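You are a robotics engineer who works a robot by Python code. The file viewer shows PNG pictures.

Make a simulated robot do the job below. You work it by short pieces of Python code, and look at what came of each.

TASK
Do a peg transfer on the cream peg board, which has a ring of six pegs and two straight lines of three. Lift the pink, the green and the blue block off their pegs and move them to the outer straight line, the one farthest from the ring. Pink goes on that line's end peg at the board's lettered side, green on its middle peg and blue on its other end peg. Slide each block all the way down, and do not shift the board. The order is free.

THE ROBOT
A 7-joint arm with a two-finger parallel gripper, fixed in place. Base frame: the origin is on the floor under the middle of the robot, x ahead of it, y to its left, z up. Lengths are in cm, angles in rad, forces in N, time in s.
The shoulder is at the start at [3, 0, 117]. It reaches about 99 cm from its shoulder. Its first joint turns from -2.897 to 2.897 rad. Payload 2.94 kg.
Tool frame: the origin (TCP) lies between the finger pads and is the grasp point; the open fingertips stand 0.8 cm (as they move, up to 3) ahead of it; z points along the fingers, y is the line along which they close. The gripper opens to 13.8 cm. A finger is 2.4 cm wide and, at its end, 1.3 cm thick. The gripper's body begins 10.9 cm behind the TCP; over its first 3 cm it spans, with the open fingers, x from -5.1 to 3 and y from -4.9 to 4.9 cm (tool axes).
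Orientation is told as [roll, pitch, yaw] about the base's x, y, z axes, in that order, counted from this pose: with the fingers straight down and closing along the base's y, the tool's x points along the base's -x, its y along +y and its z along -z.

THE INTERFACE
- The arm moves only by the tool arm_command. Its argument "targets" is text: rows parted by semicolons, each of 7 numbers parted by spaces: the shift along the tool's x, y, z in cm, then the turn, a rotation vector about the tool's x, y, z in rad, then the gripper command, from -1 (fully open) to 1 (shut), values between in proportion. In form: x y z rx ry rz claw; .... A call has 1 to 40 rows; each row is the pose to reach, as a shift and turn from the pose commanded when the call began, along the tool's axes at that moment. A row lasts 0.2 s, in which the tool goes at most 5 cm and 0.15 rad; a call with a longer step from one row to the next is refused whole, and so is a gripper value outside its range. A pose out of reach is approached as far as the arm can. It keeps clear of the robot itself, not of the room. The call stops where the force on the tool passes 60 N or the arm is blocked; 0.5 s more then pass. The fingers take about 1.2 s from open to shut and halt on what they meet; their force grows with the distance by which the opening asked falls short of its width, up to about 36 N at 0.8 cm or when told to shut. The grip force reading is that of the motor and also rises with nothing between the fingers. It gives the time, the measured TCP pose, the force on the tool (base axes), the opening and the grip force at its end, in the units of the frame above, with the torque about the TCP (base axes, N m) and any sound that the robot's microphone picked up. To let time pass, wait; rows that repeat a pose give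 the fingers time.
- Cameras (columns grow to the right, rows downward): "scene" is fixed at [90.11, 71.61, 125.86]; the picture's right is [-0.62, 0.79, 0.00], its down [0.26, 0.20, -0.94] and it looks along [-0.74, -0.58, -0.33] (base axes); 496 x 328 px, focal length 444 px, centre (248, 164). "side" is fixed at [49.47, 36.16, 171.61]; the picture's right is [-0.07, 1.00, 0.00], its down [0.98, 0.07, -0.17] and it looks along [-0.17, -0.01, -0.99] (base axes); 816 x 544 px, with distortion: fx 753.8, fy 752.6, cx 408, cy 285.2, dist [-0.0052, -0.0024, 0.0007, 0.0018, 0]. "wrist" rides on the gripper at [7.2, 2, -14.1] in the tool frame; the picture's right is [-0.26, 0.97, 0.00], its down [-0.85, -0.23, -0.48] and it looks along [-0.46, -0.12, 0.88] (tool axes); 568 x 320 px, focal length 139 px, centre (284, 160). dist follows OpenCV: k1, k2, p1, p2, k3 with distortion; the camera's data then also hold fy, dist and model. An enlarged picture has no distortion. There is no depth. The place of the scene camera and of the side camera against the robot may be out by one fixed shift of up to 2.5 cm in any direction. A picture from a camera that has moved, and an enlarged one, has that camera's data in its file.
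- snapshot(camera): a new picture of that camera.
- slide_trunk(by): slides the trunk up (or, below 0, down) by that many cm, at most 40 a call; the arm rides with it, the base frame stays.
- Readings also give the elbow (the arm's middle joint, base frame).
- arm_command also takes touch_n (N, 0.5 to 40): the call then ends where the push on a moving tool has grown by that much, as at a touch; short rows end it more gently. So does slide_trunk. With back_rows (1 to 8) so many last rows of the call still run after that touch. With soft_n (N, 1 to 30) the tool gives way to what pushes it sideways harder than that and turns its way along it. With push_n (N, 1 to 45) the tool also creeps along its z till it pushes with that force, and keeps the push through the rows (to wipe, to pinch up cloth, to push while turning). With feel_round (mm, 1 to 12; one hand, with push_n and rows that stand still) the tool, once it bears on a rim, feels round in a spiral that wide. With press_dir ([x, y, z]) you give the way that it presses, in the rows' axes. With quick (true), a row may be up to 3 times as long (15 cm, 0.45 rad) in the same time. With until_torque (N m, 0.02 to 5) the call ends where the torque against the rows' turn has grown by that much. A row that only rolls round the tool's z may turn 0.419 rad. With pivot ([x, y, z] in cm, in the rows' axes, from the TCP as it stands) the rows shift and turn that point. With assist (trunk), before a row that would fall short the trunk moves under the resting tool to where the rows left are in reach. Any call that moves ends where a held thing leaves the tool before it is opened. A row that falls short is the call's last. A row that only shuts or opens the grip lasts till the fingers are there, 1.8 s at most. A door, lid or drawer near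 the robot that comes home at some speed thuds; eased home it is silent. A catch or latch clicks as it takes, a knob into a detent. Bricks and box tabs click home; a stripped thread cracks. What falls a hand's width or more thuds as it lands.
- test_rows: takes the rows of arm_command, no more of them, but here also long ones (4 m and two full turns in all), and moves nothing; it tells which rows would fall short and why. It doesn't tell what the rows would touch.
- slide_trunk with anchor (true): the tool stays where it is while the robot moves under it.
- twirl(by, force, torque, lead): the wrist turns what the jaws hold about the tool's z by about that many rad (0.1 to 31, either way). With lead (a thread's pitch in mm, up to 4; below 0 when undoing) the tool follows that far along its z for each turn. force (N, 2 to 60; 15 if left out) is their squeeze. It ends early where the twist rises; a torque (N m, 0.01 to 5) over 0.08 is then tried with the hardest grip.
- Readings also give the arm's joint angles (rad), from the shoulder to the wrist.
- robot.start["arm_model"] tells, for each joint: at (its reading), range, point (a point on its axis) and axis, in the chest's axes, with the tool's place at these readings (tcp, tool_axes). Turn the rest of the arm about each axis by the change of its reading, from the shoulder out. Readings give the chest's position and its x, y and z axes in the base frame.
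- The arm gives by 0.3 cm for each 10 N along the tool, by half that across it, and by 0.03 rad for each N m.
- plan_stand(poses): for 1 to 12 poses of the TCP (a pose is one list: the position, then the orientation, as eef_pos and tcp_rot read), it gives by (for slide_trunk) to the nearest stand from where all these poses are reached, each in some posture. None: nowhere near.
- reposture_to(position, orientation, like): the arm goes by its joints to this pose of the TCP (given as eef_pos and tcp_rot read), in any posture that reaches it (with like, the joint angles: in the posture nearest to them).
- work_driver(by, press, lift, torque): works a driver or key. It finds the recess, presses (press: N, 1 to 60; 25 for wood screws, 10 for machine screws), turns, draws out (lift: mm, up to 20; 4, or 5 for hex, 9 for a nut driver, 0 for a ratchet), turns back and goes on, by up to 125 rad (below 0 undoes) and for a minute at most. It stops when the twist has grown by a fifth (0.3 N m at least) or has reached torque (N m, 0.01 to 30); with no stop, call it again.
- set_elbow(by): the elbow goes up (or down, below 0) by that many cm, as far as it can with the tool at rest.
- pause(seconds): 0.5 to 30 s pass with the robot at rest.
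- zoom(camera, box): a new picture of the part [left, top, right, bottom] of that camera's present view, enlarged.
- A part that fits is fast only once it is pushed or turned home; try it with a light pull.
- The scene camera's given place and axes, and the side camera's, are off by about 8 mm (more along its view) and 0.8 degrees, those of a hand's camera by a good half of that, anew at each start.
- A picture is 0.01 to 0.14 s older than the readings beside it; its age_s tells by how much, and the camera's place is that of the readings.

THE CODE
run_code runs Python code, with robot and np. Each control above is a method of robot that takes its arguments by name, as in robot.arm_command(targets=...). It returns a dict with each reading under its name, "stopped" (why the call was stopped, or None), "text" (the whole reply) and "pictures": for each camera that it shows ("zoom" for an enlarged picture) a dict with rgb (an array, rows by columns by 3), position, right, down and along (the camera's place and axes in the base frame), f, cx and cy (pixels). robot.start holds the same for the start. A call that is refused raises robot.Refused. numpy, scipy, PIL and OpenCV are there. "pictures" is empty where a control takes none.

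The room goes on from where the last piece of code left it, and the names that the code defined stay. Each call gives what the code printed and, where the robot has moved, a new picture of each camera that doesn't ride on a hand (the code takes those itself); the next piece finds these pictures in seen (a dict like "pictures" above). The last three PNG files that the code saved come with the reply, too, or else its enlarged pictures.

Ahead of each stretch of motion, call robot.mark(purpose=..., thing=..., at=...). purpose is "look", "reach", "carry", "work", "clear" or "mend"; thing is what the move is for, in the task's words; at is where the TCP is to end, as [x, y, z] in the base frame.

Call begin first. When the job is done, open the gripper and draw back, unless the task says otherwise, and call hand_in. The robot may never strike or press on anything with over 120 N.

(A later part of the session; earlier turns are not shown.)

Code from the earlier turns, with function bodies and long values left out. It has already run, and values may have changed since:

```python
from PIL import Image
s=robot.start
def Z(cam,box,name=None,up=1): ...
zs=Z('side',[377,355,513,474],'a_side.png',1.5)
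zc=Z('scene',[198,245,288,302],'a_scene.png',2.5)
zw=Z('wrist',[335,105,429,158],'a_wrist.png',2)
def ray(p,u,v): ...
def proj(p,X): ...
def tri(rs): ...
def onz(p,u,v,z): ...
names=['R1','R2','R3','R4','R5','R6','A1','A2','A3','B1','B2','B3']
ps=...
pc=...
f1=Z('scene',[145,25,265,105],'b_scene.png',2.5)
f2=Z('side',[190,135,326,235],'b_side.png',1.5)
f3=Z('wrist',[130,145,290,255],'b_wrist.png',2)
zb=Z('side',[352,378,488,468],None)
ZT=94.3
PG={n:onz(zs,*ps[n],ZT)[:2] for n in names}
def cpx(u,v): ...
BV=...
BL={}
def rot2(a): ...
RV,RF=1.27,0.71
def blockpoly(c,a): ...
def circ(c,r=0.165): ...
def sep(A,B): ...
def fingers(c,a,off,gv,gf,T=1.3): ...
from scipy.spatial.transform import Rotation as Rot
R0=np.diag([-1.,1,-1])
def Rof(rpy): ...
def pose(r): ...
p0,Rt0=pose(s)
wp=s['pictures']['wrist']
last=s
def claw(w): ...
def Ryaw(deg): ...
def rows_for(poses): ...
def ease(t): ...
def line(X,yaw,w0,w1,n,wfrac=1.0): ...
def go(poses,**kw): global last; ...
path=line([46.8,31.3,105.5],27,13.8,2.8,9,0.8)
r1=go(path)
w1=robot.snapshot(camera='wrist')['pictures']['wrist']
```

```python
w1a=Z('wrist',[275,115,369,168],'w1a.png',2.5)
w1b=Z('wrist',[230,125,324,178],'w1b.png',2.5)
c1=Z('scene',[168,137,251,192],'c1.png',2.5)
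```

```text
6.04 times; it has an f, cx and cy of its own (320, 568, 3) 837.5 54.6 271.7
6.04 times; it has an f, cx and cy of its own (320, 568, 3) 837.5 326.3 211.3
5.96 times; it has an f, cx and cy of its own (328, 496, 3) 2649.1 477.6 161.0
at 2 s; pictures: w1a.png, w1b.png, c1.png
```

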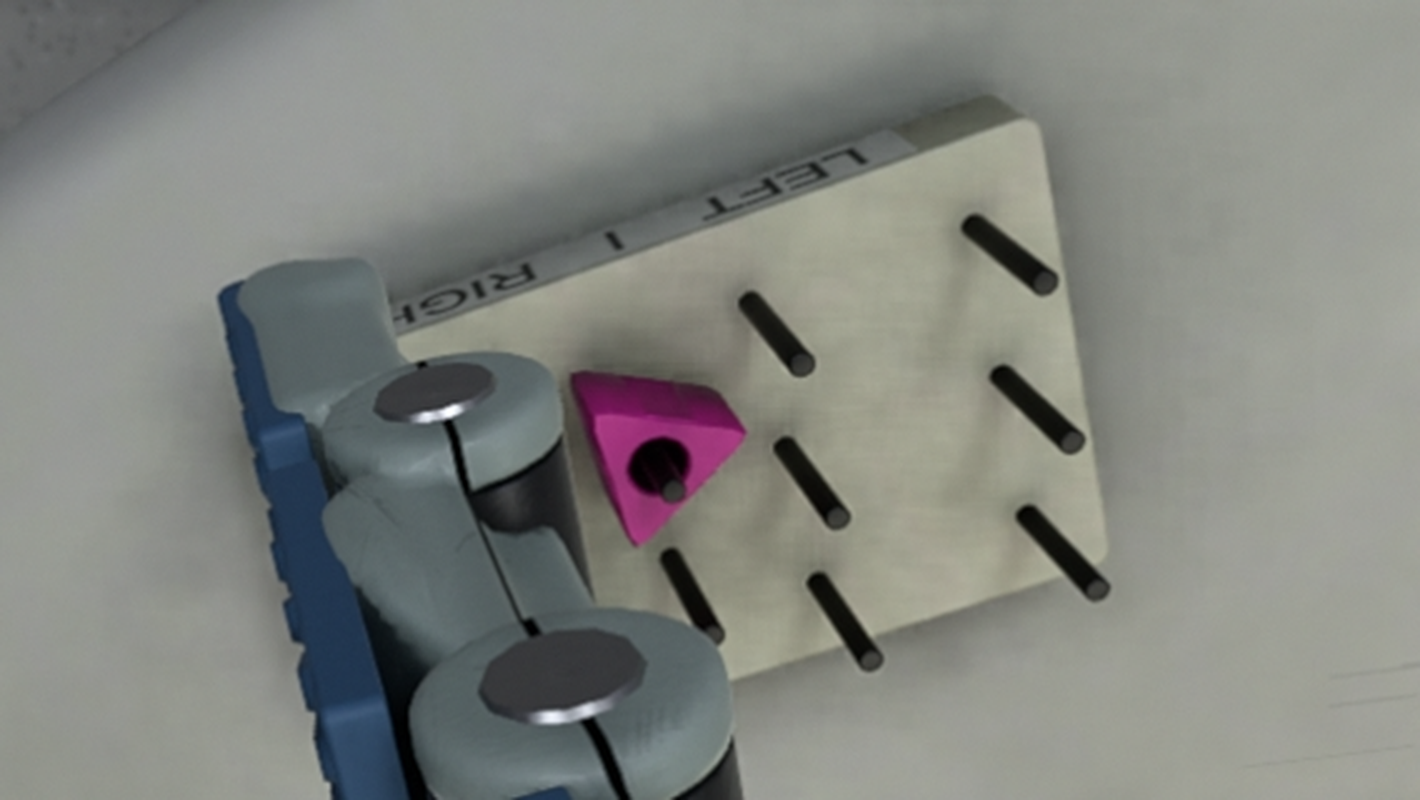

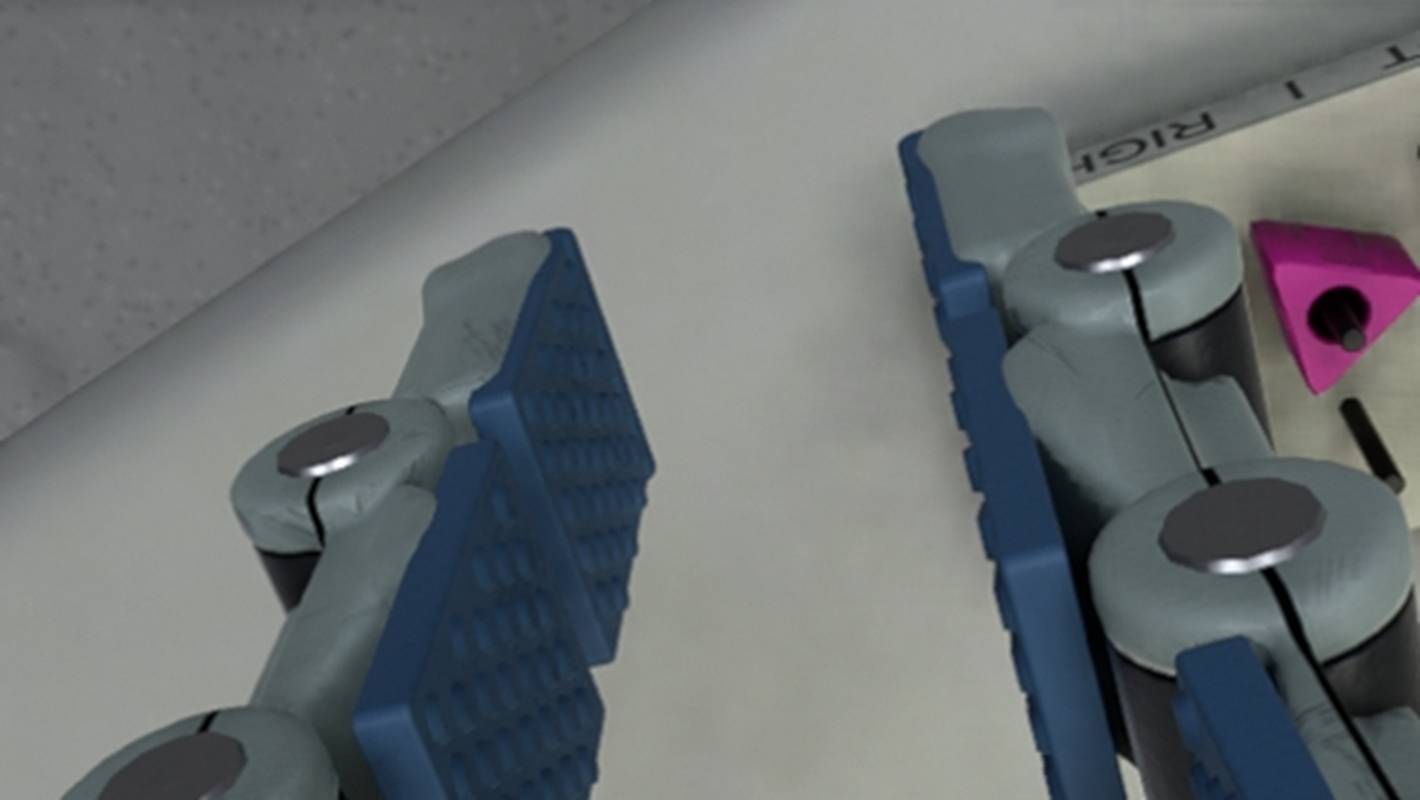

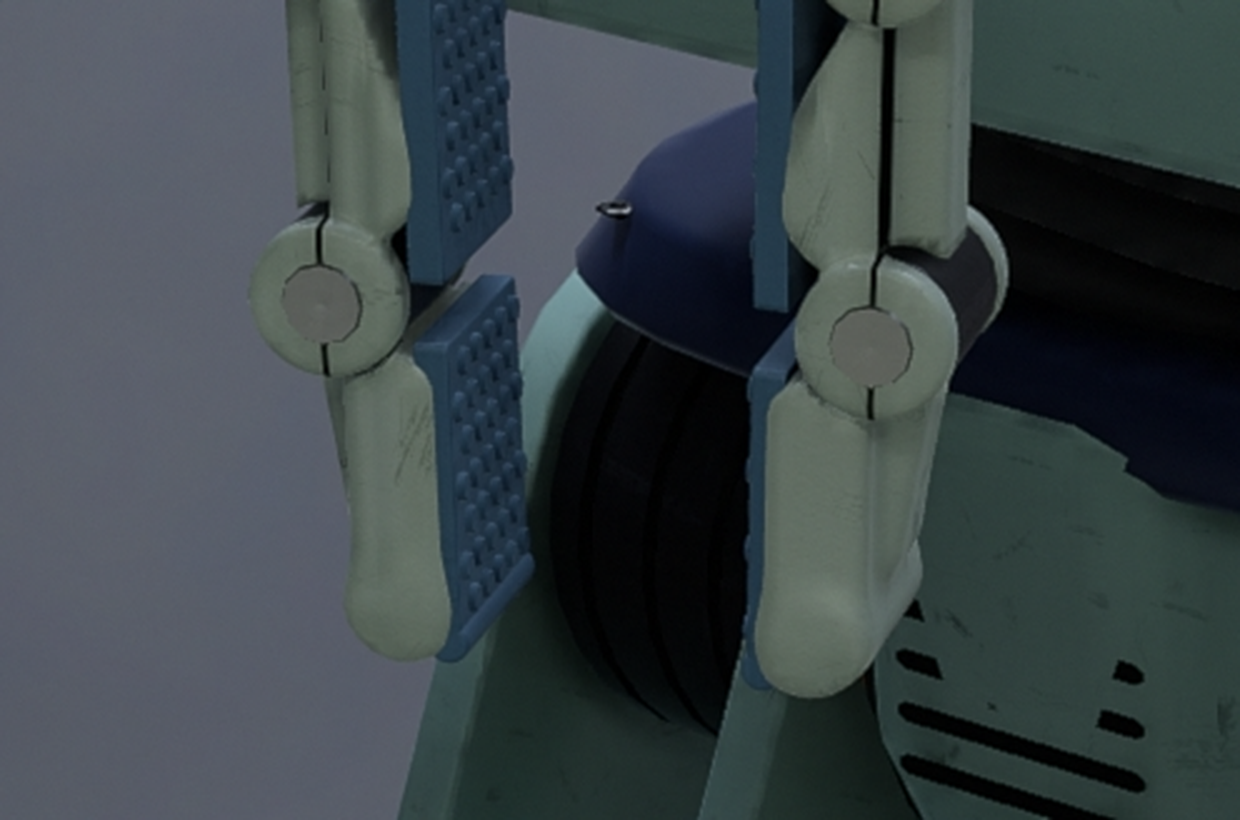

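```python
from scipy.optimize import least_squares
OBS=[] # (cam,pic,reading,feature,uv,sigma_px)
def add(cam,pic,r,sc,d,sig=1.0):
    for k,uv in d.items(): OBS.append((cam,pic,r,k,np.array(uv,float)/sc,sig))
add('side',zs,s,1,{('top',n):ps[n] for n in names},0.7)
add('scene',zc,s,1,{('top',n):pc[n] for n in names},0.7)
add('scene',zc,s,2.5,{('base',n):b for n,b in {'R2':(431,273),'R6':(189,438),'R4':(575,466),'A3':(757,546),'B3':(1068,568)}.items()})
add('wrist',zw,s,2,{('top','B1'):(641,342),('top','B2'):(694,411),('top','B3'):(745,480),('base','B1'):(566,309),('base','B2'):(617,375),('base','B3'):(666,440)})
add('scene',f1,s,2.5,{('kd',-1,-1):(215,440),('kd',-1,1):(909,526),('km',-1,-1):(201,214),('km',-1,1):(914,272),('tip',-1,-1):(280,643),('tip',1,-1):(368,629),('tip',-1,1):(860,738)})
add('side',f2,s,1.5,{('kd',-1,1):(815,646),('km',-1,1):(752,525),('tip',-1,1):(748,712)},2.5)
add('wrist',f3,s,2,{('kd',1,-1):(478,190),('km',1,-1):(293,386),('tip',1,-1):(635,82),('tip',-1,-1):(684,167)})
add('wrist',zw,s,2,{('kd',1,1):(451,341),('km',1,1):(952,596),('tip',1,1):(73,272),('tip',-1,1):(90,502)},2)
add('wrist',w1b,r1,2.5,{('kd',1,-1):(333,443),('kd',1,1):(1114,239),('km',1,1):(1242,522),('tip',1,-1):(559,243),('tip',-1,-1):(641,466),('tip',1,1):(914,148)},1.5)
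add('scene',c1,r1,2.5,{('kd',-1,-1):(321,304),('kd',-1,1):(871,347),('tip',-1,-1):(451,647),('tip',1,-1):(520,566),('tip',-1,1):(758,675)})
add('wrist',w1a,r1,2.5,{('top',n):b for n,b in dict(B1=(1045,283),B2=(1072,441),B3=(1097,588),A1=(802,364),A2=(838,517),A3=(871,659),R3=(673,490)).items()},0.7)
add('wrist',w1a,r1,2.5,{('base',n):b for n,b in dict(B1=(974,226),B2=(1002,377),B3=(1028,517),A1=(750,303),A2=(785,448),A3=(818,583),R4=(671,559)).items()})
def mkparams():
    Pm={}
    for c,sp,sr in(('side',.8,.014),('scene',.8,.014),('wrist',.45,.008)):
        Pm[c+'_t']=(np.zeros(3),sp);Pm[c+'_r']=(np.zeros(3),sr)
    Pm['shift']=(np.zeros(3),1.5)
    for n in names: Pm[n]=(PG[n].copy(),10)
    Pm['ztop']=(np.array([95.]),5);Pm['L']=(np.array([2.45]),1)
    Pm['kd']=(np.array([1.3,1.3,3.8]),1);Pm['km']=(np.array([1.3,1.3,8.]),1);Pm['tip']=(np.array([1.0,.15,.15]),np.array([.3,.1,.02]))
    for o in OBS:
        t=o[2]['time_s']
        if ('dp',t) not in Pm:
            Pm[('dp',t)]=(np.zeros(3),.03);Pm[('dr',t)]=(np.zeros(3),.0012)
            Pm[('zt',t)]=(np.array([.8]),.05) if o[2]['width']>13 else (np.array([2.9]),.5)
            Pm[('dw',t)]=(np.zeros(2),.04)
    return Pm
def fixcam(cam,pic,r,v):
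    q=dict(pic)
    if cam=='wrist':
        p,R=pose(r);t=r['time_s']
        dp=v.get(('dp',t),np.zeros(3));dR=Rot.from_rotvec(v.get(('dr',t),np.zeros(3))).as_matrix()
        Rw=dR@R
        q['position']=p+dp+Rw@(WT+v['wrist_t']);A=Rw@Rot.from_rotvec(v['wrist_r']).as_matrix()@WA
    else:
        q['position']=pic['position']+v[cam+'_t']+v['shift']
        A=Rot.from_rotvec(v[cam+'_r']).as_matrix()@np.stack([pic['right'],pic['down'],pic['along']],1)
    q['right'],q['down'],q['along']=A.T
    return q
WT=Rt0.T@(wp['position']-p0);WA=Rt0.T@np.stack([wp['right'],wp['down'],wp['along']],1)
def tpose(r,v):
    p,R=pose(r);t=r['time_s']
    return p+v.get(('dp',t),np.zeros(3)),Rot.from_rotvec(v.get(('dr',t),np.zeros(3))).as_matrix()@R
def feat(k,r,v):
    if k[0]=='top': return np.r_[v[k[1]],v['ztop']]
    if k[0]=='base': return np.r_[v[k[1]],v['ztop']-v['L']]
    p,R=tpose(r,v);g=v[k[0]];t=r['time_s']
    return p+R@np.array([k[1]*g[0],k[2]*(r['width']/2+g[1]+v[('dw',t)][int(k[2]>0)]),v[('zt',t)][0]-g[2]])
def BA(verbose=True):
    Pm=mkparams();keys=list(Pm);x0=np.concatenate([Pm[k][0] for k in keys]);sg=np.concatenate([np.ones(len(Pm[k][0]))*Pm[k][1] for k in keys])
    def un(x):
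        v={};i=0
        for k in keys: n=len(Pm[k][0]);v[k]=x[i:i+n];i+=n
        return v
    def res(x):
        v=un(x);cache={};out=[]
        for cam,pic,r,k,uv,sig in OBS:
            if id(pic) not in cache: cache[id(pic)]=fixcam(cam,pic,r,v)
            out.append((proj(cache[id(pic)],feat(k,r,v))-uv)/sig)
        return np.concatenate(out+[(x-x0)/sg])
    so=least_squares(res,x0,x_scale=np.minimum(sg,1),loss='soft_l1',f_scale=2)
    v=un(so.x);sd=un(np.sqrt(np.diag(np.linalg.inv(so.jac.T@so.jac))))
    e=so.fun[:2*len(OBS)].reshape(-1,2)
    print('rms',np.sqrt((e**2).mean()))
    for o,ee in zip(OBS,e):
        if np.abs(ee).max()>2: print('  big',o[0],o[2]['time_s'],o[3],ee)
    if verbose:
        for k in keys: print(k,v[k],'+-',sd[k])
    return v
V=BA()
p1,R1_=pose(r1);print(R1_.T@(w1['position']-p1),WT)
```

```text
rms 0.4428270614967321
side_t [-0.695 -0.677 -0.448] +- [0.68  0.683 0.571]
side_r [-0.004 -0.002 -0.01 ] +- [0.004 0.004 0.003]
scene_t [1.325 1.369 0.48 ] +- [0.69  0.69  0.567]
scene_r [0.006 0.014 0.004] +- [0.002 0.002 0.002]
wrist_t [-0.512  0.128  0.012] +- [0.046 0.037 0.079]
wrist_r [-0.006 -0.008  0.006] +- [0.001 0.003 0.001]
shift [1.509 1.679 0.097] +- [0.697 0.701 0.588]
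R1 [51.353 36.162] +- [0.053 0.052]
R2 [49.321 37.216] +- [0.05  0.052]
R3 [49.244 39.501] +- [0.051 0.055]
R4 [51.187 40.733] +- [0.055 0.059]
R5 [53.214 39.658] +- [0.058 0.058]
R6 [53.301 37.367] +- [0.057 0.055]
A1 [47.226 40.559] +- [0.049 0.057]
A2 [49.172 41.786] +- [0.052 0.06 ]
A3 [51.115 43.006] +- [0.057 0.064]
B1 [45.576 43.182] +- [0.05  0.064]
B2 [47.525 44.41 ] +- [0.053 0.068]
B3 [49.469 45.627] +- [0.056 0.071]
ztop [93.998] +- [0.095]
L [2.533] +- [0.018]
kd [1.345 1.392 3.752] +- [0.024 0.03  0.033]
km [1.341 1.498 7.758] +- [0.029 0.036 0.042]
tip [1.124 0.155 0.15 ] +- [0.014 0.027 0.02 ]
('dp', 0.0) [ 0.015 -0.003  0.007] +- [0.029 0.028 0.028]
('dr', 0.0) [ 0.    -0.    -0.001] +- [0.001 0.001 0.001]
('zt', 0.0) [0.8] +- [0.049]
('dw', 0.0) [-0.001 -0.003] +- [0.032 0.03 ]
('dp', 2.2) [-0.016  0.002 -0.007] +- [0.029 0.028 0.028]
('dr', 2.2) [-0.001  0.     0.   ] +- [0.001 0.001 0.001]
('zt', 2.2) [2.931] +- [0.062]
('dw', 2.2) [-0.003  0.008] +- [0.031 0.031]
[  7.21    1.834 -13.913] [  7.278   1.959 -14.044]
at 2 s; pictures: none, as the robot has not moved
```

```python
am=s['arm_model']
def fk(r):
    q=np.array(r['joint angles'])-np.array(am['at'])
    X=np.array(am['tcp']);R=np.array(am['tool_axes']).T
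    for i in range(6,-1,-1):
        ax=np.array(am['axis'][i]);ax=ax/np.linalg.norm(ax)
        Q=Rot.from_rotvec(ax*q[i]).as_matrix();c=np.array(am['point'][i])
        X=c+Q@(X-c);R=Q@R
    C=np.array(r['chest axes']).T
    return np.array(r['chest position'])+C@X,C@R
def rpy(R): return Rot.from_matrix(R@R0).as_euler('xyz')
np.set_printoptions(precision=4,suppress=True)
def campose(pic):
    A=np.stack([pic['right'],pic['down'],pic['along']],1)
    R=A@np.linalg.inv(WA0);return pic['position']-R@WT0,R
WA0=R0.T@np.stack([wp['right'],wp['down'],wp['along']],1);WT0=np.array([7.2,1.95,-14.1])
print(WA0.T)
for r,pics in((s,[wp,zw,f3]),(r1,[w1,w1a,w1b])):
    print('read',r['eef_pos'],r['tcp_rot'])
    X,R=fk(r);print('fk  ',X,rpy(R))
    for pic in pics:
        X,R=campose(pic);print('cam ',X,rpy(R))
print(r1['pictures'].keys())
```

```text
[[-0.2601  0.9656 -0.0003]
 [-0.8496 -0.2289 -0.4752]
 [-0.4589 -0.1233  0.8799]]
read [34.72, 18.39, 113.64] [-0.002, 0.0, 0.001]
fk   [ 34.7914  18.3399 113.6043] [-0.0005  0.0002  0.0003]
cam  [ 34.64  18.42 113.58] [ 0.  0. -0.]
cam  [ 34.64  18.42 113.58] [ 0.  0. -0.]
cam  [ 34.64  18.42 113.58] [ 0.  0. -0.]
read [46.86, 31.33, 105.49] [-0.003, 0.006, 0.472]
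fk   [ 46.876   31.2953 105.4853] [-0.0027  0.0038  0.4758]
cam  [ 46.942   31.2515 105.3275] [-0.0022  0.0025  0.4718]
cam  [ 46.942   31.2515 105.3275] [-0.0022  0.0025  0.4718]
cam  [ 46.942   31.2515 105.3275] [-0.0022  0.0025  0.4718]
dict_keys([])
at 2 s; pictures: none, as the robot has not moved
```

```python
def fused(r,pic=None):
    L=[(np.array(r['eef_pos'],float),Rof(r['tcp_rot'])),fk(r)]
    Rs=[x[1] for x in L]
    if pic is not None: Rs+= [campose(pic)[1]]
    return np.mean([x[0] for x in L],0),Rot.from_matrix(Rs).mean().as_matrix()
FP={}
def pose(r):
    t=r['time_s']
    if t not in FP: FP[t]=fused(r)
    return FP[t]
FP[0.0]=fused(s,wp);FP[2.2]=fused(r1,w1)
WT=WT0;WA=WA0
_mk=mkparams
def mkparams():
    Pm=_mk()
    for k in Pm:
        if k[0]=='dp': Pm[k]=(Pm[k][0],.04)
        if k[0]=='dr': Pm[k]=(Pm[k][0],.0013)
    return Pm
V=BA(False);print(V['R1'],V['ztop'],V['L'],V[('zt',2.2)])
def dirv(d): return np.array([np.cos(np.radians(d)),np.sin(np.radians(d))])
def bez(ctrl,yaw,w0,w1,n,start=None,rot=(0,1),wr=(0,1)):
    p,R=start if start else pose(last)
    C=np.array([p]+[np.array(c,float) for c in ctrl]);rv=Rot.from_matrix(R.T@Ryaw(yaw)).as_rotvec();out=[]
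    for i in range(1,n+1):
        t=i/n;e=ease(t);Q=C.copy()
        while len(Q)>1: Q=Q[:-1]*(1-e)+Q[1:]*e
        er=ease(np.clip((t-rot[0])/(rot[1]-rot[0]),0,1));ew=np.clip((t-wr[0])/(wr[1]-wr[0]),0,1)
        out.append((Q[0],R@Rot.from_rotvec(rv*er).as_matrix(),w0+(w1-w0)*ew))
    return out
gb=V['R1']+0.28*dirv(124.3)+0.6*dirv(34.3);print(gb)
r2=go(bez([[*gb,101],[*gb,98.0]],34.3,2.8,2.8,7))
w2=Z('wrist',[242,125,336,178],'w2.png',2.5)
FP[r2['time_s']]=fused(r2,w2)
w2b=Z('wrist',[292,115,386,168],'w2b.png',2.5)
c2=Z('scene',[183,215,266,270],'c2.png',2.5)
```

```text
rms 0.44923431634744293
[51.3567 36.1491] [94.0086] [2.5303] [2.9312]
[51.6946 36.7185]
time_s: 4.1
eef_pos: [51.73, 36.84, 98.24]
tcp_rot: [0.008, -0.009, 0.595]
force: [-0.1, 0.1, 0.6]
moment: [-0.02, 0.02, -0.03]
width: 2.81
grasp_force: 0.1
joint angles: [-0.59, 0.815, 0.094, 1.258, -0.072, 1.061, 0.093]
elbow: [26.66, 16.26, 139.05]
joints allow a turn about the tool's z of: [3.316, -3.491]
trunk travel left (down, up): [-39.1, 6.3]
chest position: [0.03, -0.09, 117.05]
chest axes: [[1.0, 0.0, 0.0001], [0.0, 1.0, 0.0002], [-0.0001, -0.0002, 1.0]]
6.04 times; it has an f, cx and cy of its own (320, 568, 3) 837.5 253.8 211.3
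6.04 times; it has an f, cx and cy of its own (320, 568, 3) 837.5 -48.1 271.7
5.96 times; it has an f, cx and cy of its own (328, 496, 3) 2649.1 388.1 -304.1
at 4 s; pictures: scene, side, w2.png, w2b.png, c2.png
```

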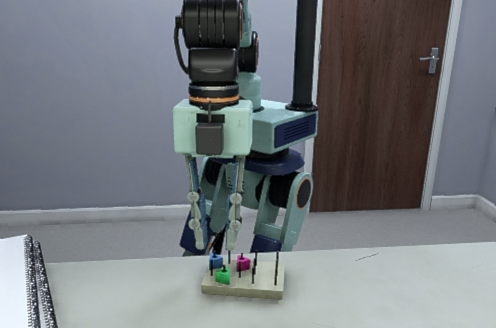

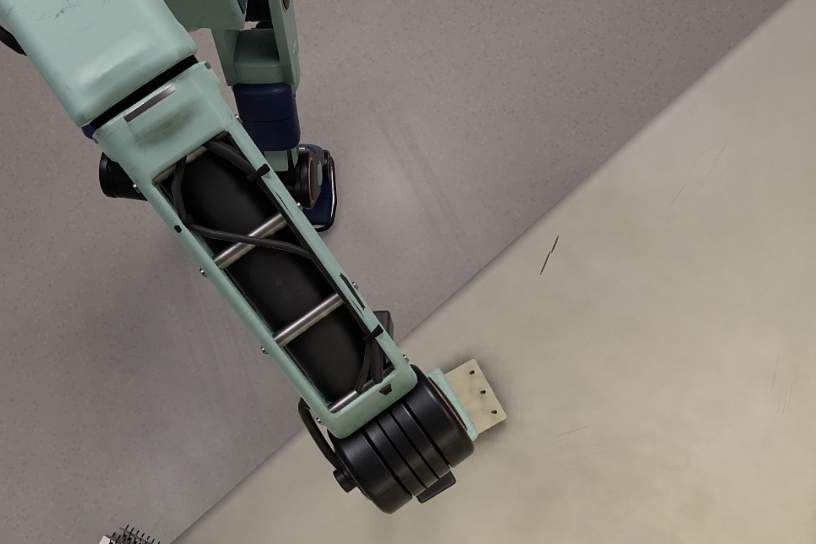

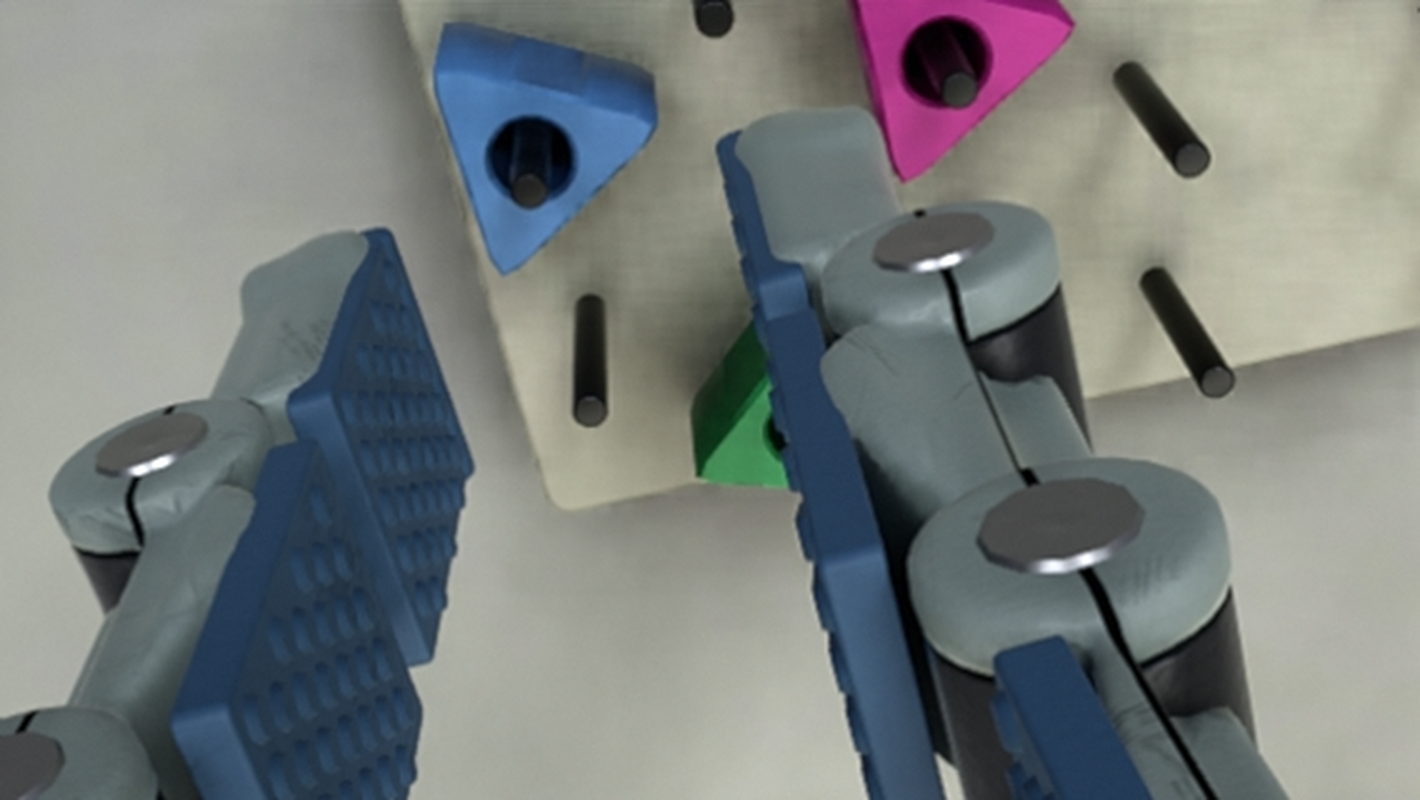

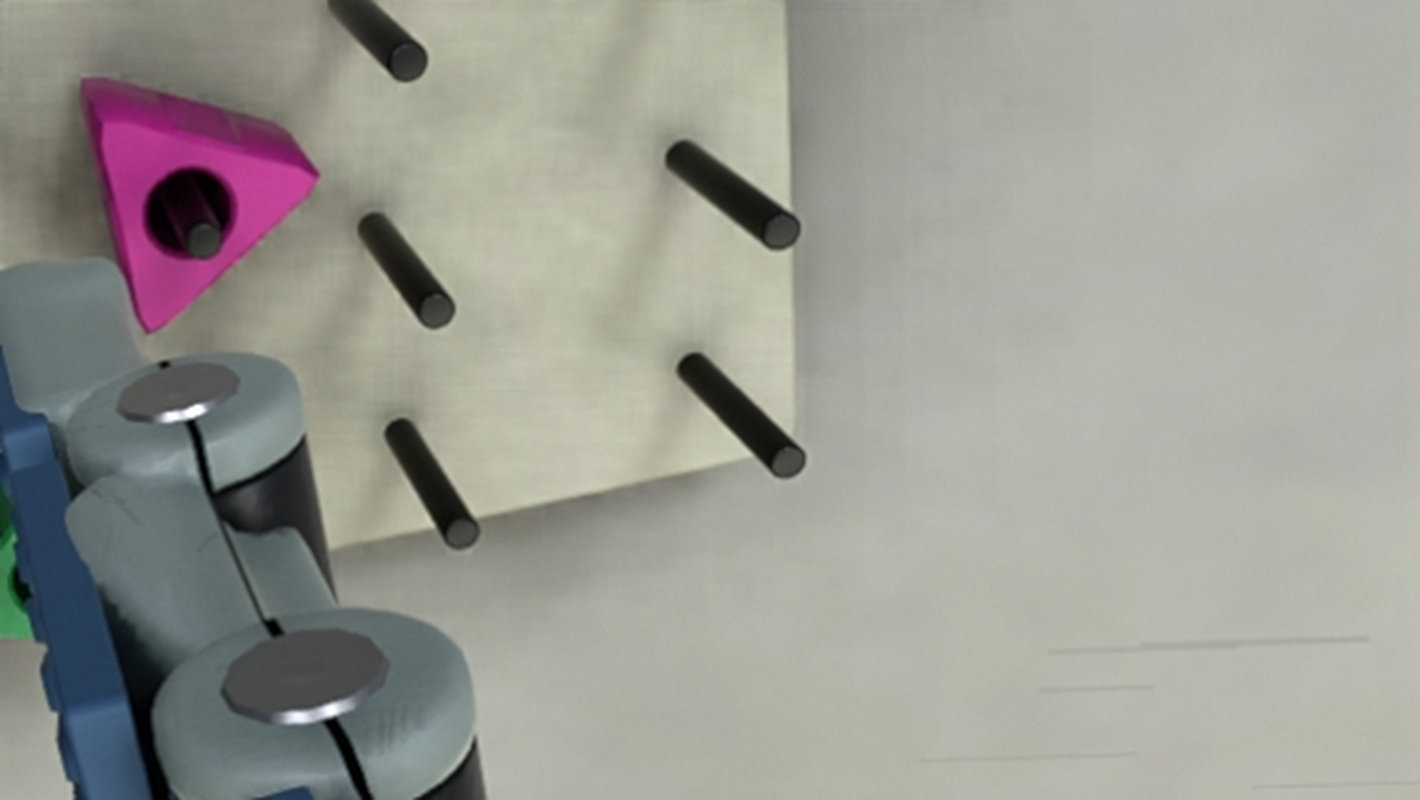

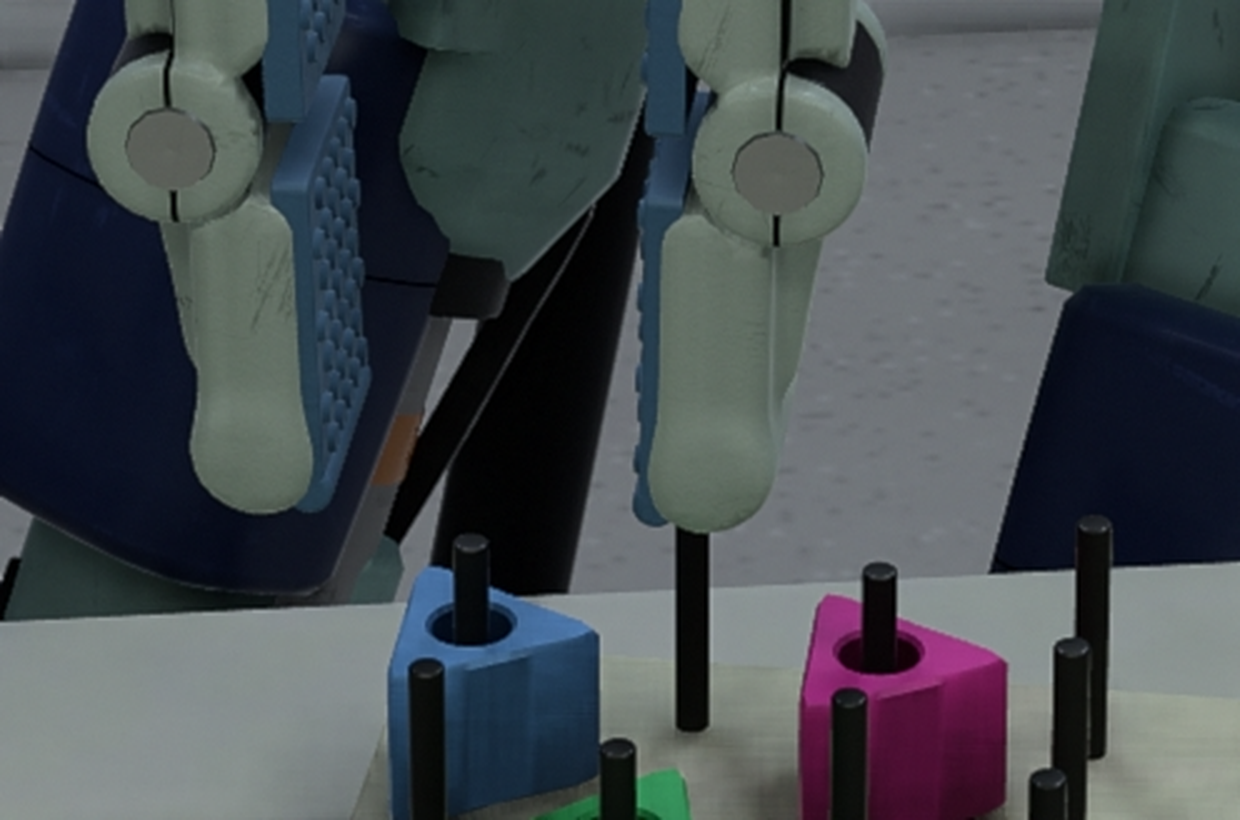

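```python
def T(**k): return {('top',n):b for n,b in k.items()}
def B(**k): return {('base',n):b for n,b in k.items()}
add('wrist',w2,r2,2.5,T(R1=(529,190),R2=(714,19),R3=(959,90),R6=(590,411),A2=(1191,159),A3=(1217,381)),0.7)
add('wrist',w2,r2,2.5,B(R6=(590,307),A2=(1129,76),A3=(1155,281)))
add('wrist',w2b,r2,2.5,T(A1=(407,61),B2=(780,231),B3=(787,461)),0.7)
add('wrist',w2b,r2,2.5,B(B2=(682,155),B3=(693,367)))
add('wrist',w2,r2,2.5,{('kd',1,-1):(152,443),('kd',1,1):(933,239),('km',1,1):(1061,522),('tip',1,-1):(378,243),('tip',-1,-1):(460,466),('tip',1,1):(733,148)},1.5)
add('scene',c2,r2,2.5,{('kd',-1,-1):(170,149),('kd',-1,1):(778,173),('tip',-1,-1):(311,495),('tip',1,-1):(355,381),('tip',-1,1):(651,509)})
add('scene',c2,r2,2.5,T(R1=(470,542),R6=(427,666),R5=(617,747),R3=(879,570),R4=(849,696),A1=(1094,523),A2=(1071,646),A3=(1047,776)),0.7)
V=BA()
def rep(r,V):
    p,R=tpose(r,V);print('read',r['eef_pos'],r['tcp_rot'],'fk',fk(r)[0],rpy(fk(r)[1]));print('est',p,rpy(R),np.degrees(rpy(R)[2]),'tipmid',p+R@[0,0,2.93])
rep(r2,V)
```

```text
rms 0.4415430477260346
side_t [-0.6741 -0.6769 -0.4562] +- [0.675  0.6801 0.569 ]
side_r [-0.0038 -0.0015 -0.0104] +- [0.0033 0.0034 0.0021]
scene_t [1.3068 1.3558 0.4989] +- [0.6821 0.6863 0.5668]
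scene_r [0.0068 0.0136 0.0042] +- [0.0014 0.0021 0.0018]
wrist_t [-0.4472  0.1409  0.0704] +- [0.0366 0.0312 0.0702]
wrist_r [-0.0077 -0.0074  0.0067] +- [0.0013 0.0022 0.0012]
shift [1.546  1.6485 0.1324] +- [0.6854 0.6915 0.5813]
R1 [51.3863 36.133 ] +- [0.0358 0.0361]
R2 [49.3597 37.1986] +- [0.035  0.0361]
R3 [49.278  39.4882] +- [0.0356 0.0381]
R4 [51.223 40.716] +- [0.0383 0.0406]
R5 [53.2505 39.6407] +- [0.0395 0.0402]
R6 [53.3344 37.3498] +- [0.0383 0.0373]
A1 [47.2596 40.5393] +- [0.0358 0.0394]
A2 [49.2057 41.7662] +- [0.037  0.0414]
A3 [51.1491 42.988 ] +- [0.0391 0.0437]
B1 [45.6104 43.1624] +- [0.0387 0.0448]
B2 [47.5583 44.3898] +- [0.0385 0.0467]
B3 [49.505  45.6101] +- [0.0401 0.0489]
ztop [94.0152] +- [0.0754]
L [2.5294] +- [0.0157]
kd [1.3421 1.388  3.7535] +- [0.0202 0.0223 0.0292]
km [1.3357 1.4954 7.7557] +- [0.0258 0.0272 0.0373]
tip [1.12   0.1581 0.1503] +- [0.0112 0.0201 0.02  ]
('dp', 0.0) [0.0168 0.0068 0.0208] +- [0.0358 0.0349 0.0348]
('dr', 0.0) [ 0.0004 -0.0003 -0.0004] +- [0.001  0.0012 0.0011]
('zt', 0.0) [0.7984] +- [0.0492]
('dw', 0.0) [ 0.0002 -0.0077] +- [0.0285 0.0263]
('dp', 2.2) [ 0.0009 -0.002  -0.0007] +- [0.0282 0.0276 0.0295]
('dr', 2.2) [-0.0007  0.0003  0.    ] +- [0.0012 0.0012 0.0011]
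('zt', 2.2) [2.9299] +- [0.0589]
('dw', 2.2) [0.0001 0.0049] +- [0.0257 0.0253]
('dp', 4.1) [-0.019  -0.006  -0.0201] +- [0.0319 0.0309 0.0332]
('dr', 4.1) [-0.0006 -0.0002  0.0002] +- [0.0012 0.0012 0.0011]
('zt', 4.1) [2.9232] +- [0.0598]
('dw', 4.1) [-0.0038  0.008 ] +- [0.0258 0.0252]
read [51.73, 36.84, 98.24] [0.008, -0.009, 0.595] fk [51.8057 36.7954 98.3353] [ 0.0062 -0.0107  0.5958]
est [51.7488 36.8117 98.2676] [ 0.0066 -0.0098  0.5954] 34.111064588866206 tipmid [51.7617 36.8439 95.3378]
at 4 s; pictures: none, as the robot has not moved
```

```python
EST={}
_pose=pose
def cur():
    t=last['time_s'];return EST.get(t,pose(last))
def rows_for(poses):
    p,R=cur();out=[]
    for X,Rr,w in poses:
        d=R.T@(np.array(X)-p);rv=Rot.from_matrix(R.T@Rr).as_rotvec()
        out.append(' '.join(f'{x:.4f}' for x in [*d,*rv,claw(w)]))
    return '; '.join(out)
_bez=bez
def bez(ctrl,yaw,w0,w1,n,start=None,**k): return _bez(ctrl,yaw,w0,w1,n,start=start or cur(),**k)
EST[r2['time_s']]=tpose(r2,V)
ZB=float(V['ztop'][0]-V['L'][0]);ZP=float(V['ztop'][0])
gb=V['R1']+np.array([.006,-.014])+0.28*dirv(124.2)+0.58*dirv(34.2);print(gb,ZB+0.4+2.93)
r3=go(bez([[*gb,97],[*gb,ZB+0.42+2.93]],34.2,2.8,2.8,7),touch_n=5)
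w3=Z('wrist',[242,125,336,178],'w3.png',2.5)
FP[r3['time_s']]=fused(r3,w3)
c3=Z('scene',[183,228,266,283],'c3.png',2.5)
```

```text
[51.7146 36.6766] 94.81585517569177
time_s: 6.1
eef_pos: [51.77, 36.67, 94.7]
tcp_rot: [-0.003, -0.001, 0.596]
force: [0.2, -0.4, 0.1]
moment: [-0.01, 0.01, -0.04]
width: 2.81
grasp_force: 0.1
joint angles: [-0.595, 0.867, 0.087, 1.271, -0.082, 1.007, 0.099]
elbow: [27.52, 16.97, 137.71]
joints allow a turn about the tool's z of: [3.316, -3.491]
trunk travel left (down, up): [-39.1, 6.3]
chest position: [0.03, -0.07, 117.05]
chest axes: [[1.0, 0.0, 0.0], [0.0, 1.0, 0.0], [0.0, 0.0, 1.0]]
6.04 times; it has an f, cx and cy of its own (320, 568, 3) 837.5 253.8 211.3
5.96 times; it has an f, cx and cy of its own (328, 496, 3) 2649.1 388.1 -381.7
at 6 s; pictures: scene, side, w3.png, c3.png
```

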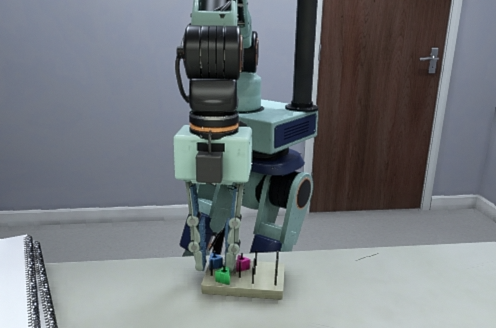

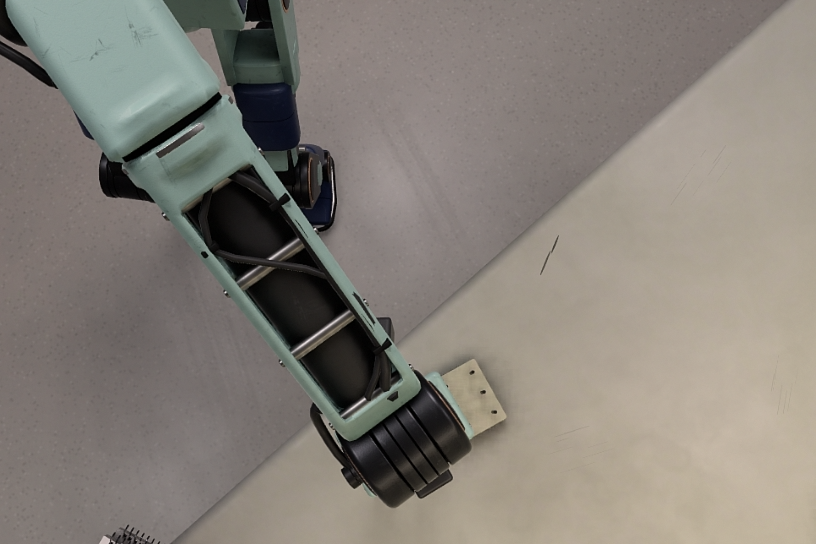

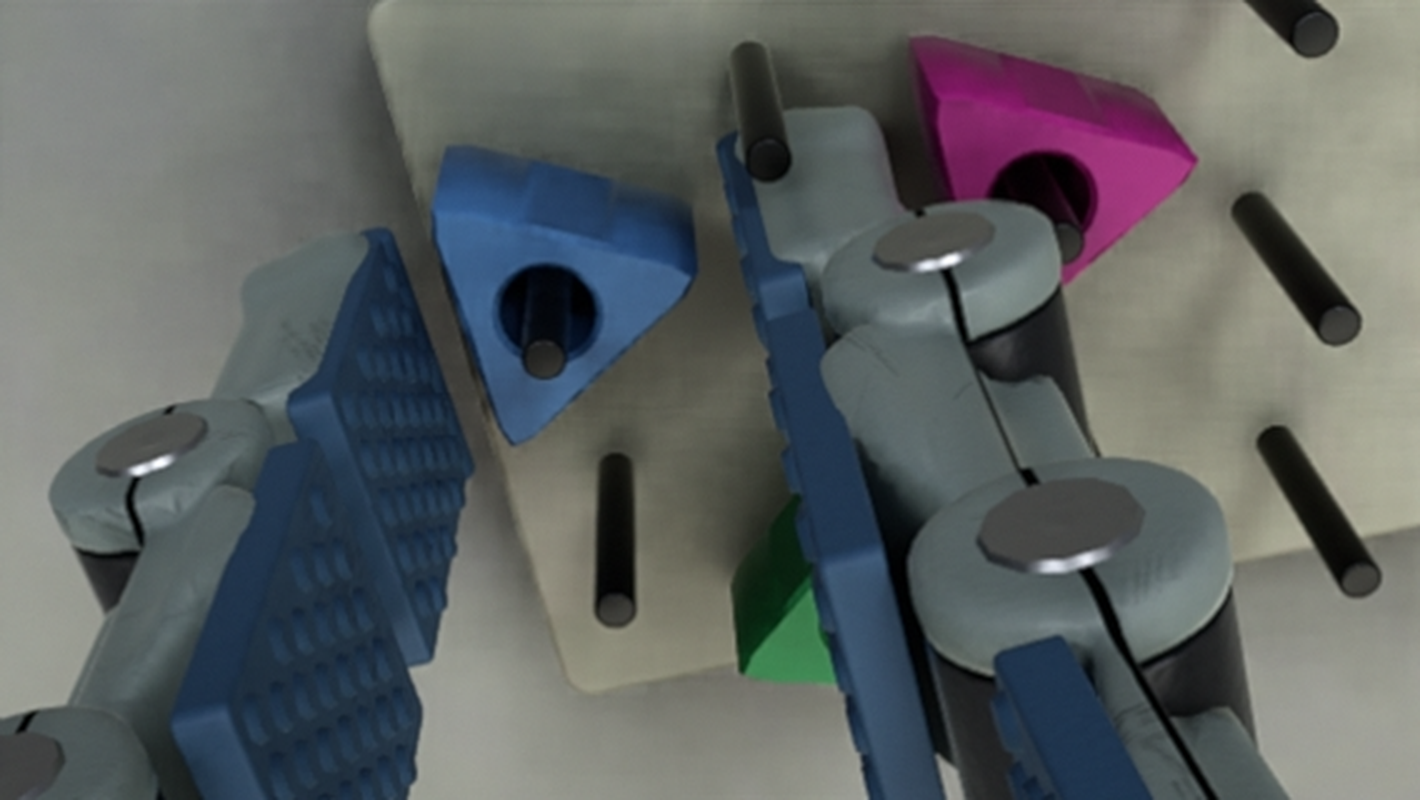

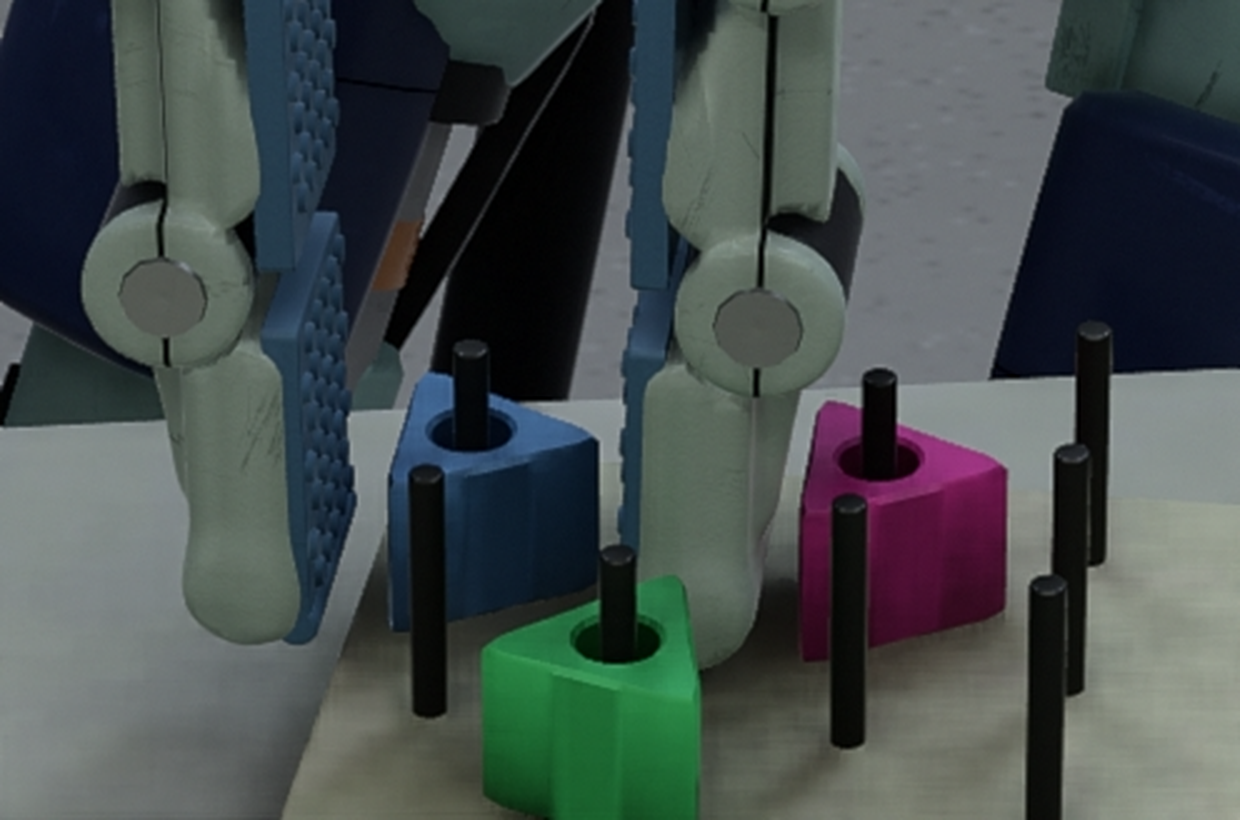

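```python
add('wrist',w3,r3,2.5,T(R1=(545,359),R2=(768,160),R6=(616,609),A1=(1315,34),A2=(1339,325),A3=(1360,579)),0.7)
add('wrist',w3,r3,2.5,B(R6=(616,467),A2=(1249,208),A3=(1274,440),R2=(749,59)))
add('wrist',w3,r3,2.5,{('kd',1,-1):(152,443),('kd',1,1):(934,239),('km',1,1):(1062,522)},1.5)
add('scene',c3,r3,2.5,{('kd',-1,-1):(162,298),('kd',-1,1):(758,328),('tip',-1,-1):(299,627)})
V=BA(False);rep(r3,V);print(V['R1'],V['ztop'])
def grip(w,n=1):
    global last
    r=robot.arm_command(targets='; '.join([f'0 0 0 0 0 0 {claw(w):.4f}']*n));last=r;print(r['text']);return r
r4=grip(1.45)
w4=Z('wrist',[242,125,336,178],'w4.png',2.5)
FP[r4['time_s']]=fused(r4,w4)
c4=Z('scene',[183,228,266,283],'c4.png',2.5)
```

```text
rms 0.43074562615632966
read [51.77, 36.67, 94.7] [-0.003, -0.001, 0.596] fk [51.7955 36.5912 94.7255] [-0.003  -0.0002  0.5961]
est [51.7801 36.6162 94.6902] [-0.0034 -0.0002  0.5956] 34.12586861335624 tipmid [51.7862 36.6083 91.7602]
[51.3925 36.1393] [94.0423]
time_s: 7.2
eef_pos: [51.77, 36.67, 94.69]
tcp_rot: [-0.003, -0.001, 0.596]
force: [0.5, 0.4, -0.1]
mean force: [-0.05, -0.11, -0.02]
moment: [-0.03, -0.01, -0.04]
width: 1.95
grasp_force: 17.7
joint angles: [-0.595, 0.867, 0.087, 1.271, -0.082, 1.007, 0.099]
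elbow: [27.52, 16.97, 137.71]
joints allow a turn about the tool's z of: [3.316, -3.491]
trunk travel left (down, up): [-39.1, 6.3]
chest position: [0.03, -0.07, 117.05]
chest axes: [[1.0, 0.0, 0.0], [0.0, 1.0, 0.0], [0.0, 0.0, 1.0]]
6.04 times; it has an f, cx and cy of its own (320, 568, 3) 837.5 253.8 211.3
5.96 times; it has an f, cx and cy of its own (328, 496, 3) 2649.1 388.1 -381.7
at 7 s; pictures: scene, side, w4.png, c4.png
```

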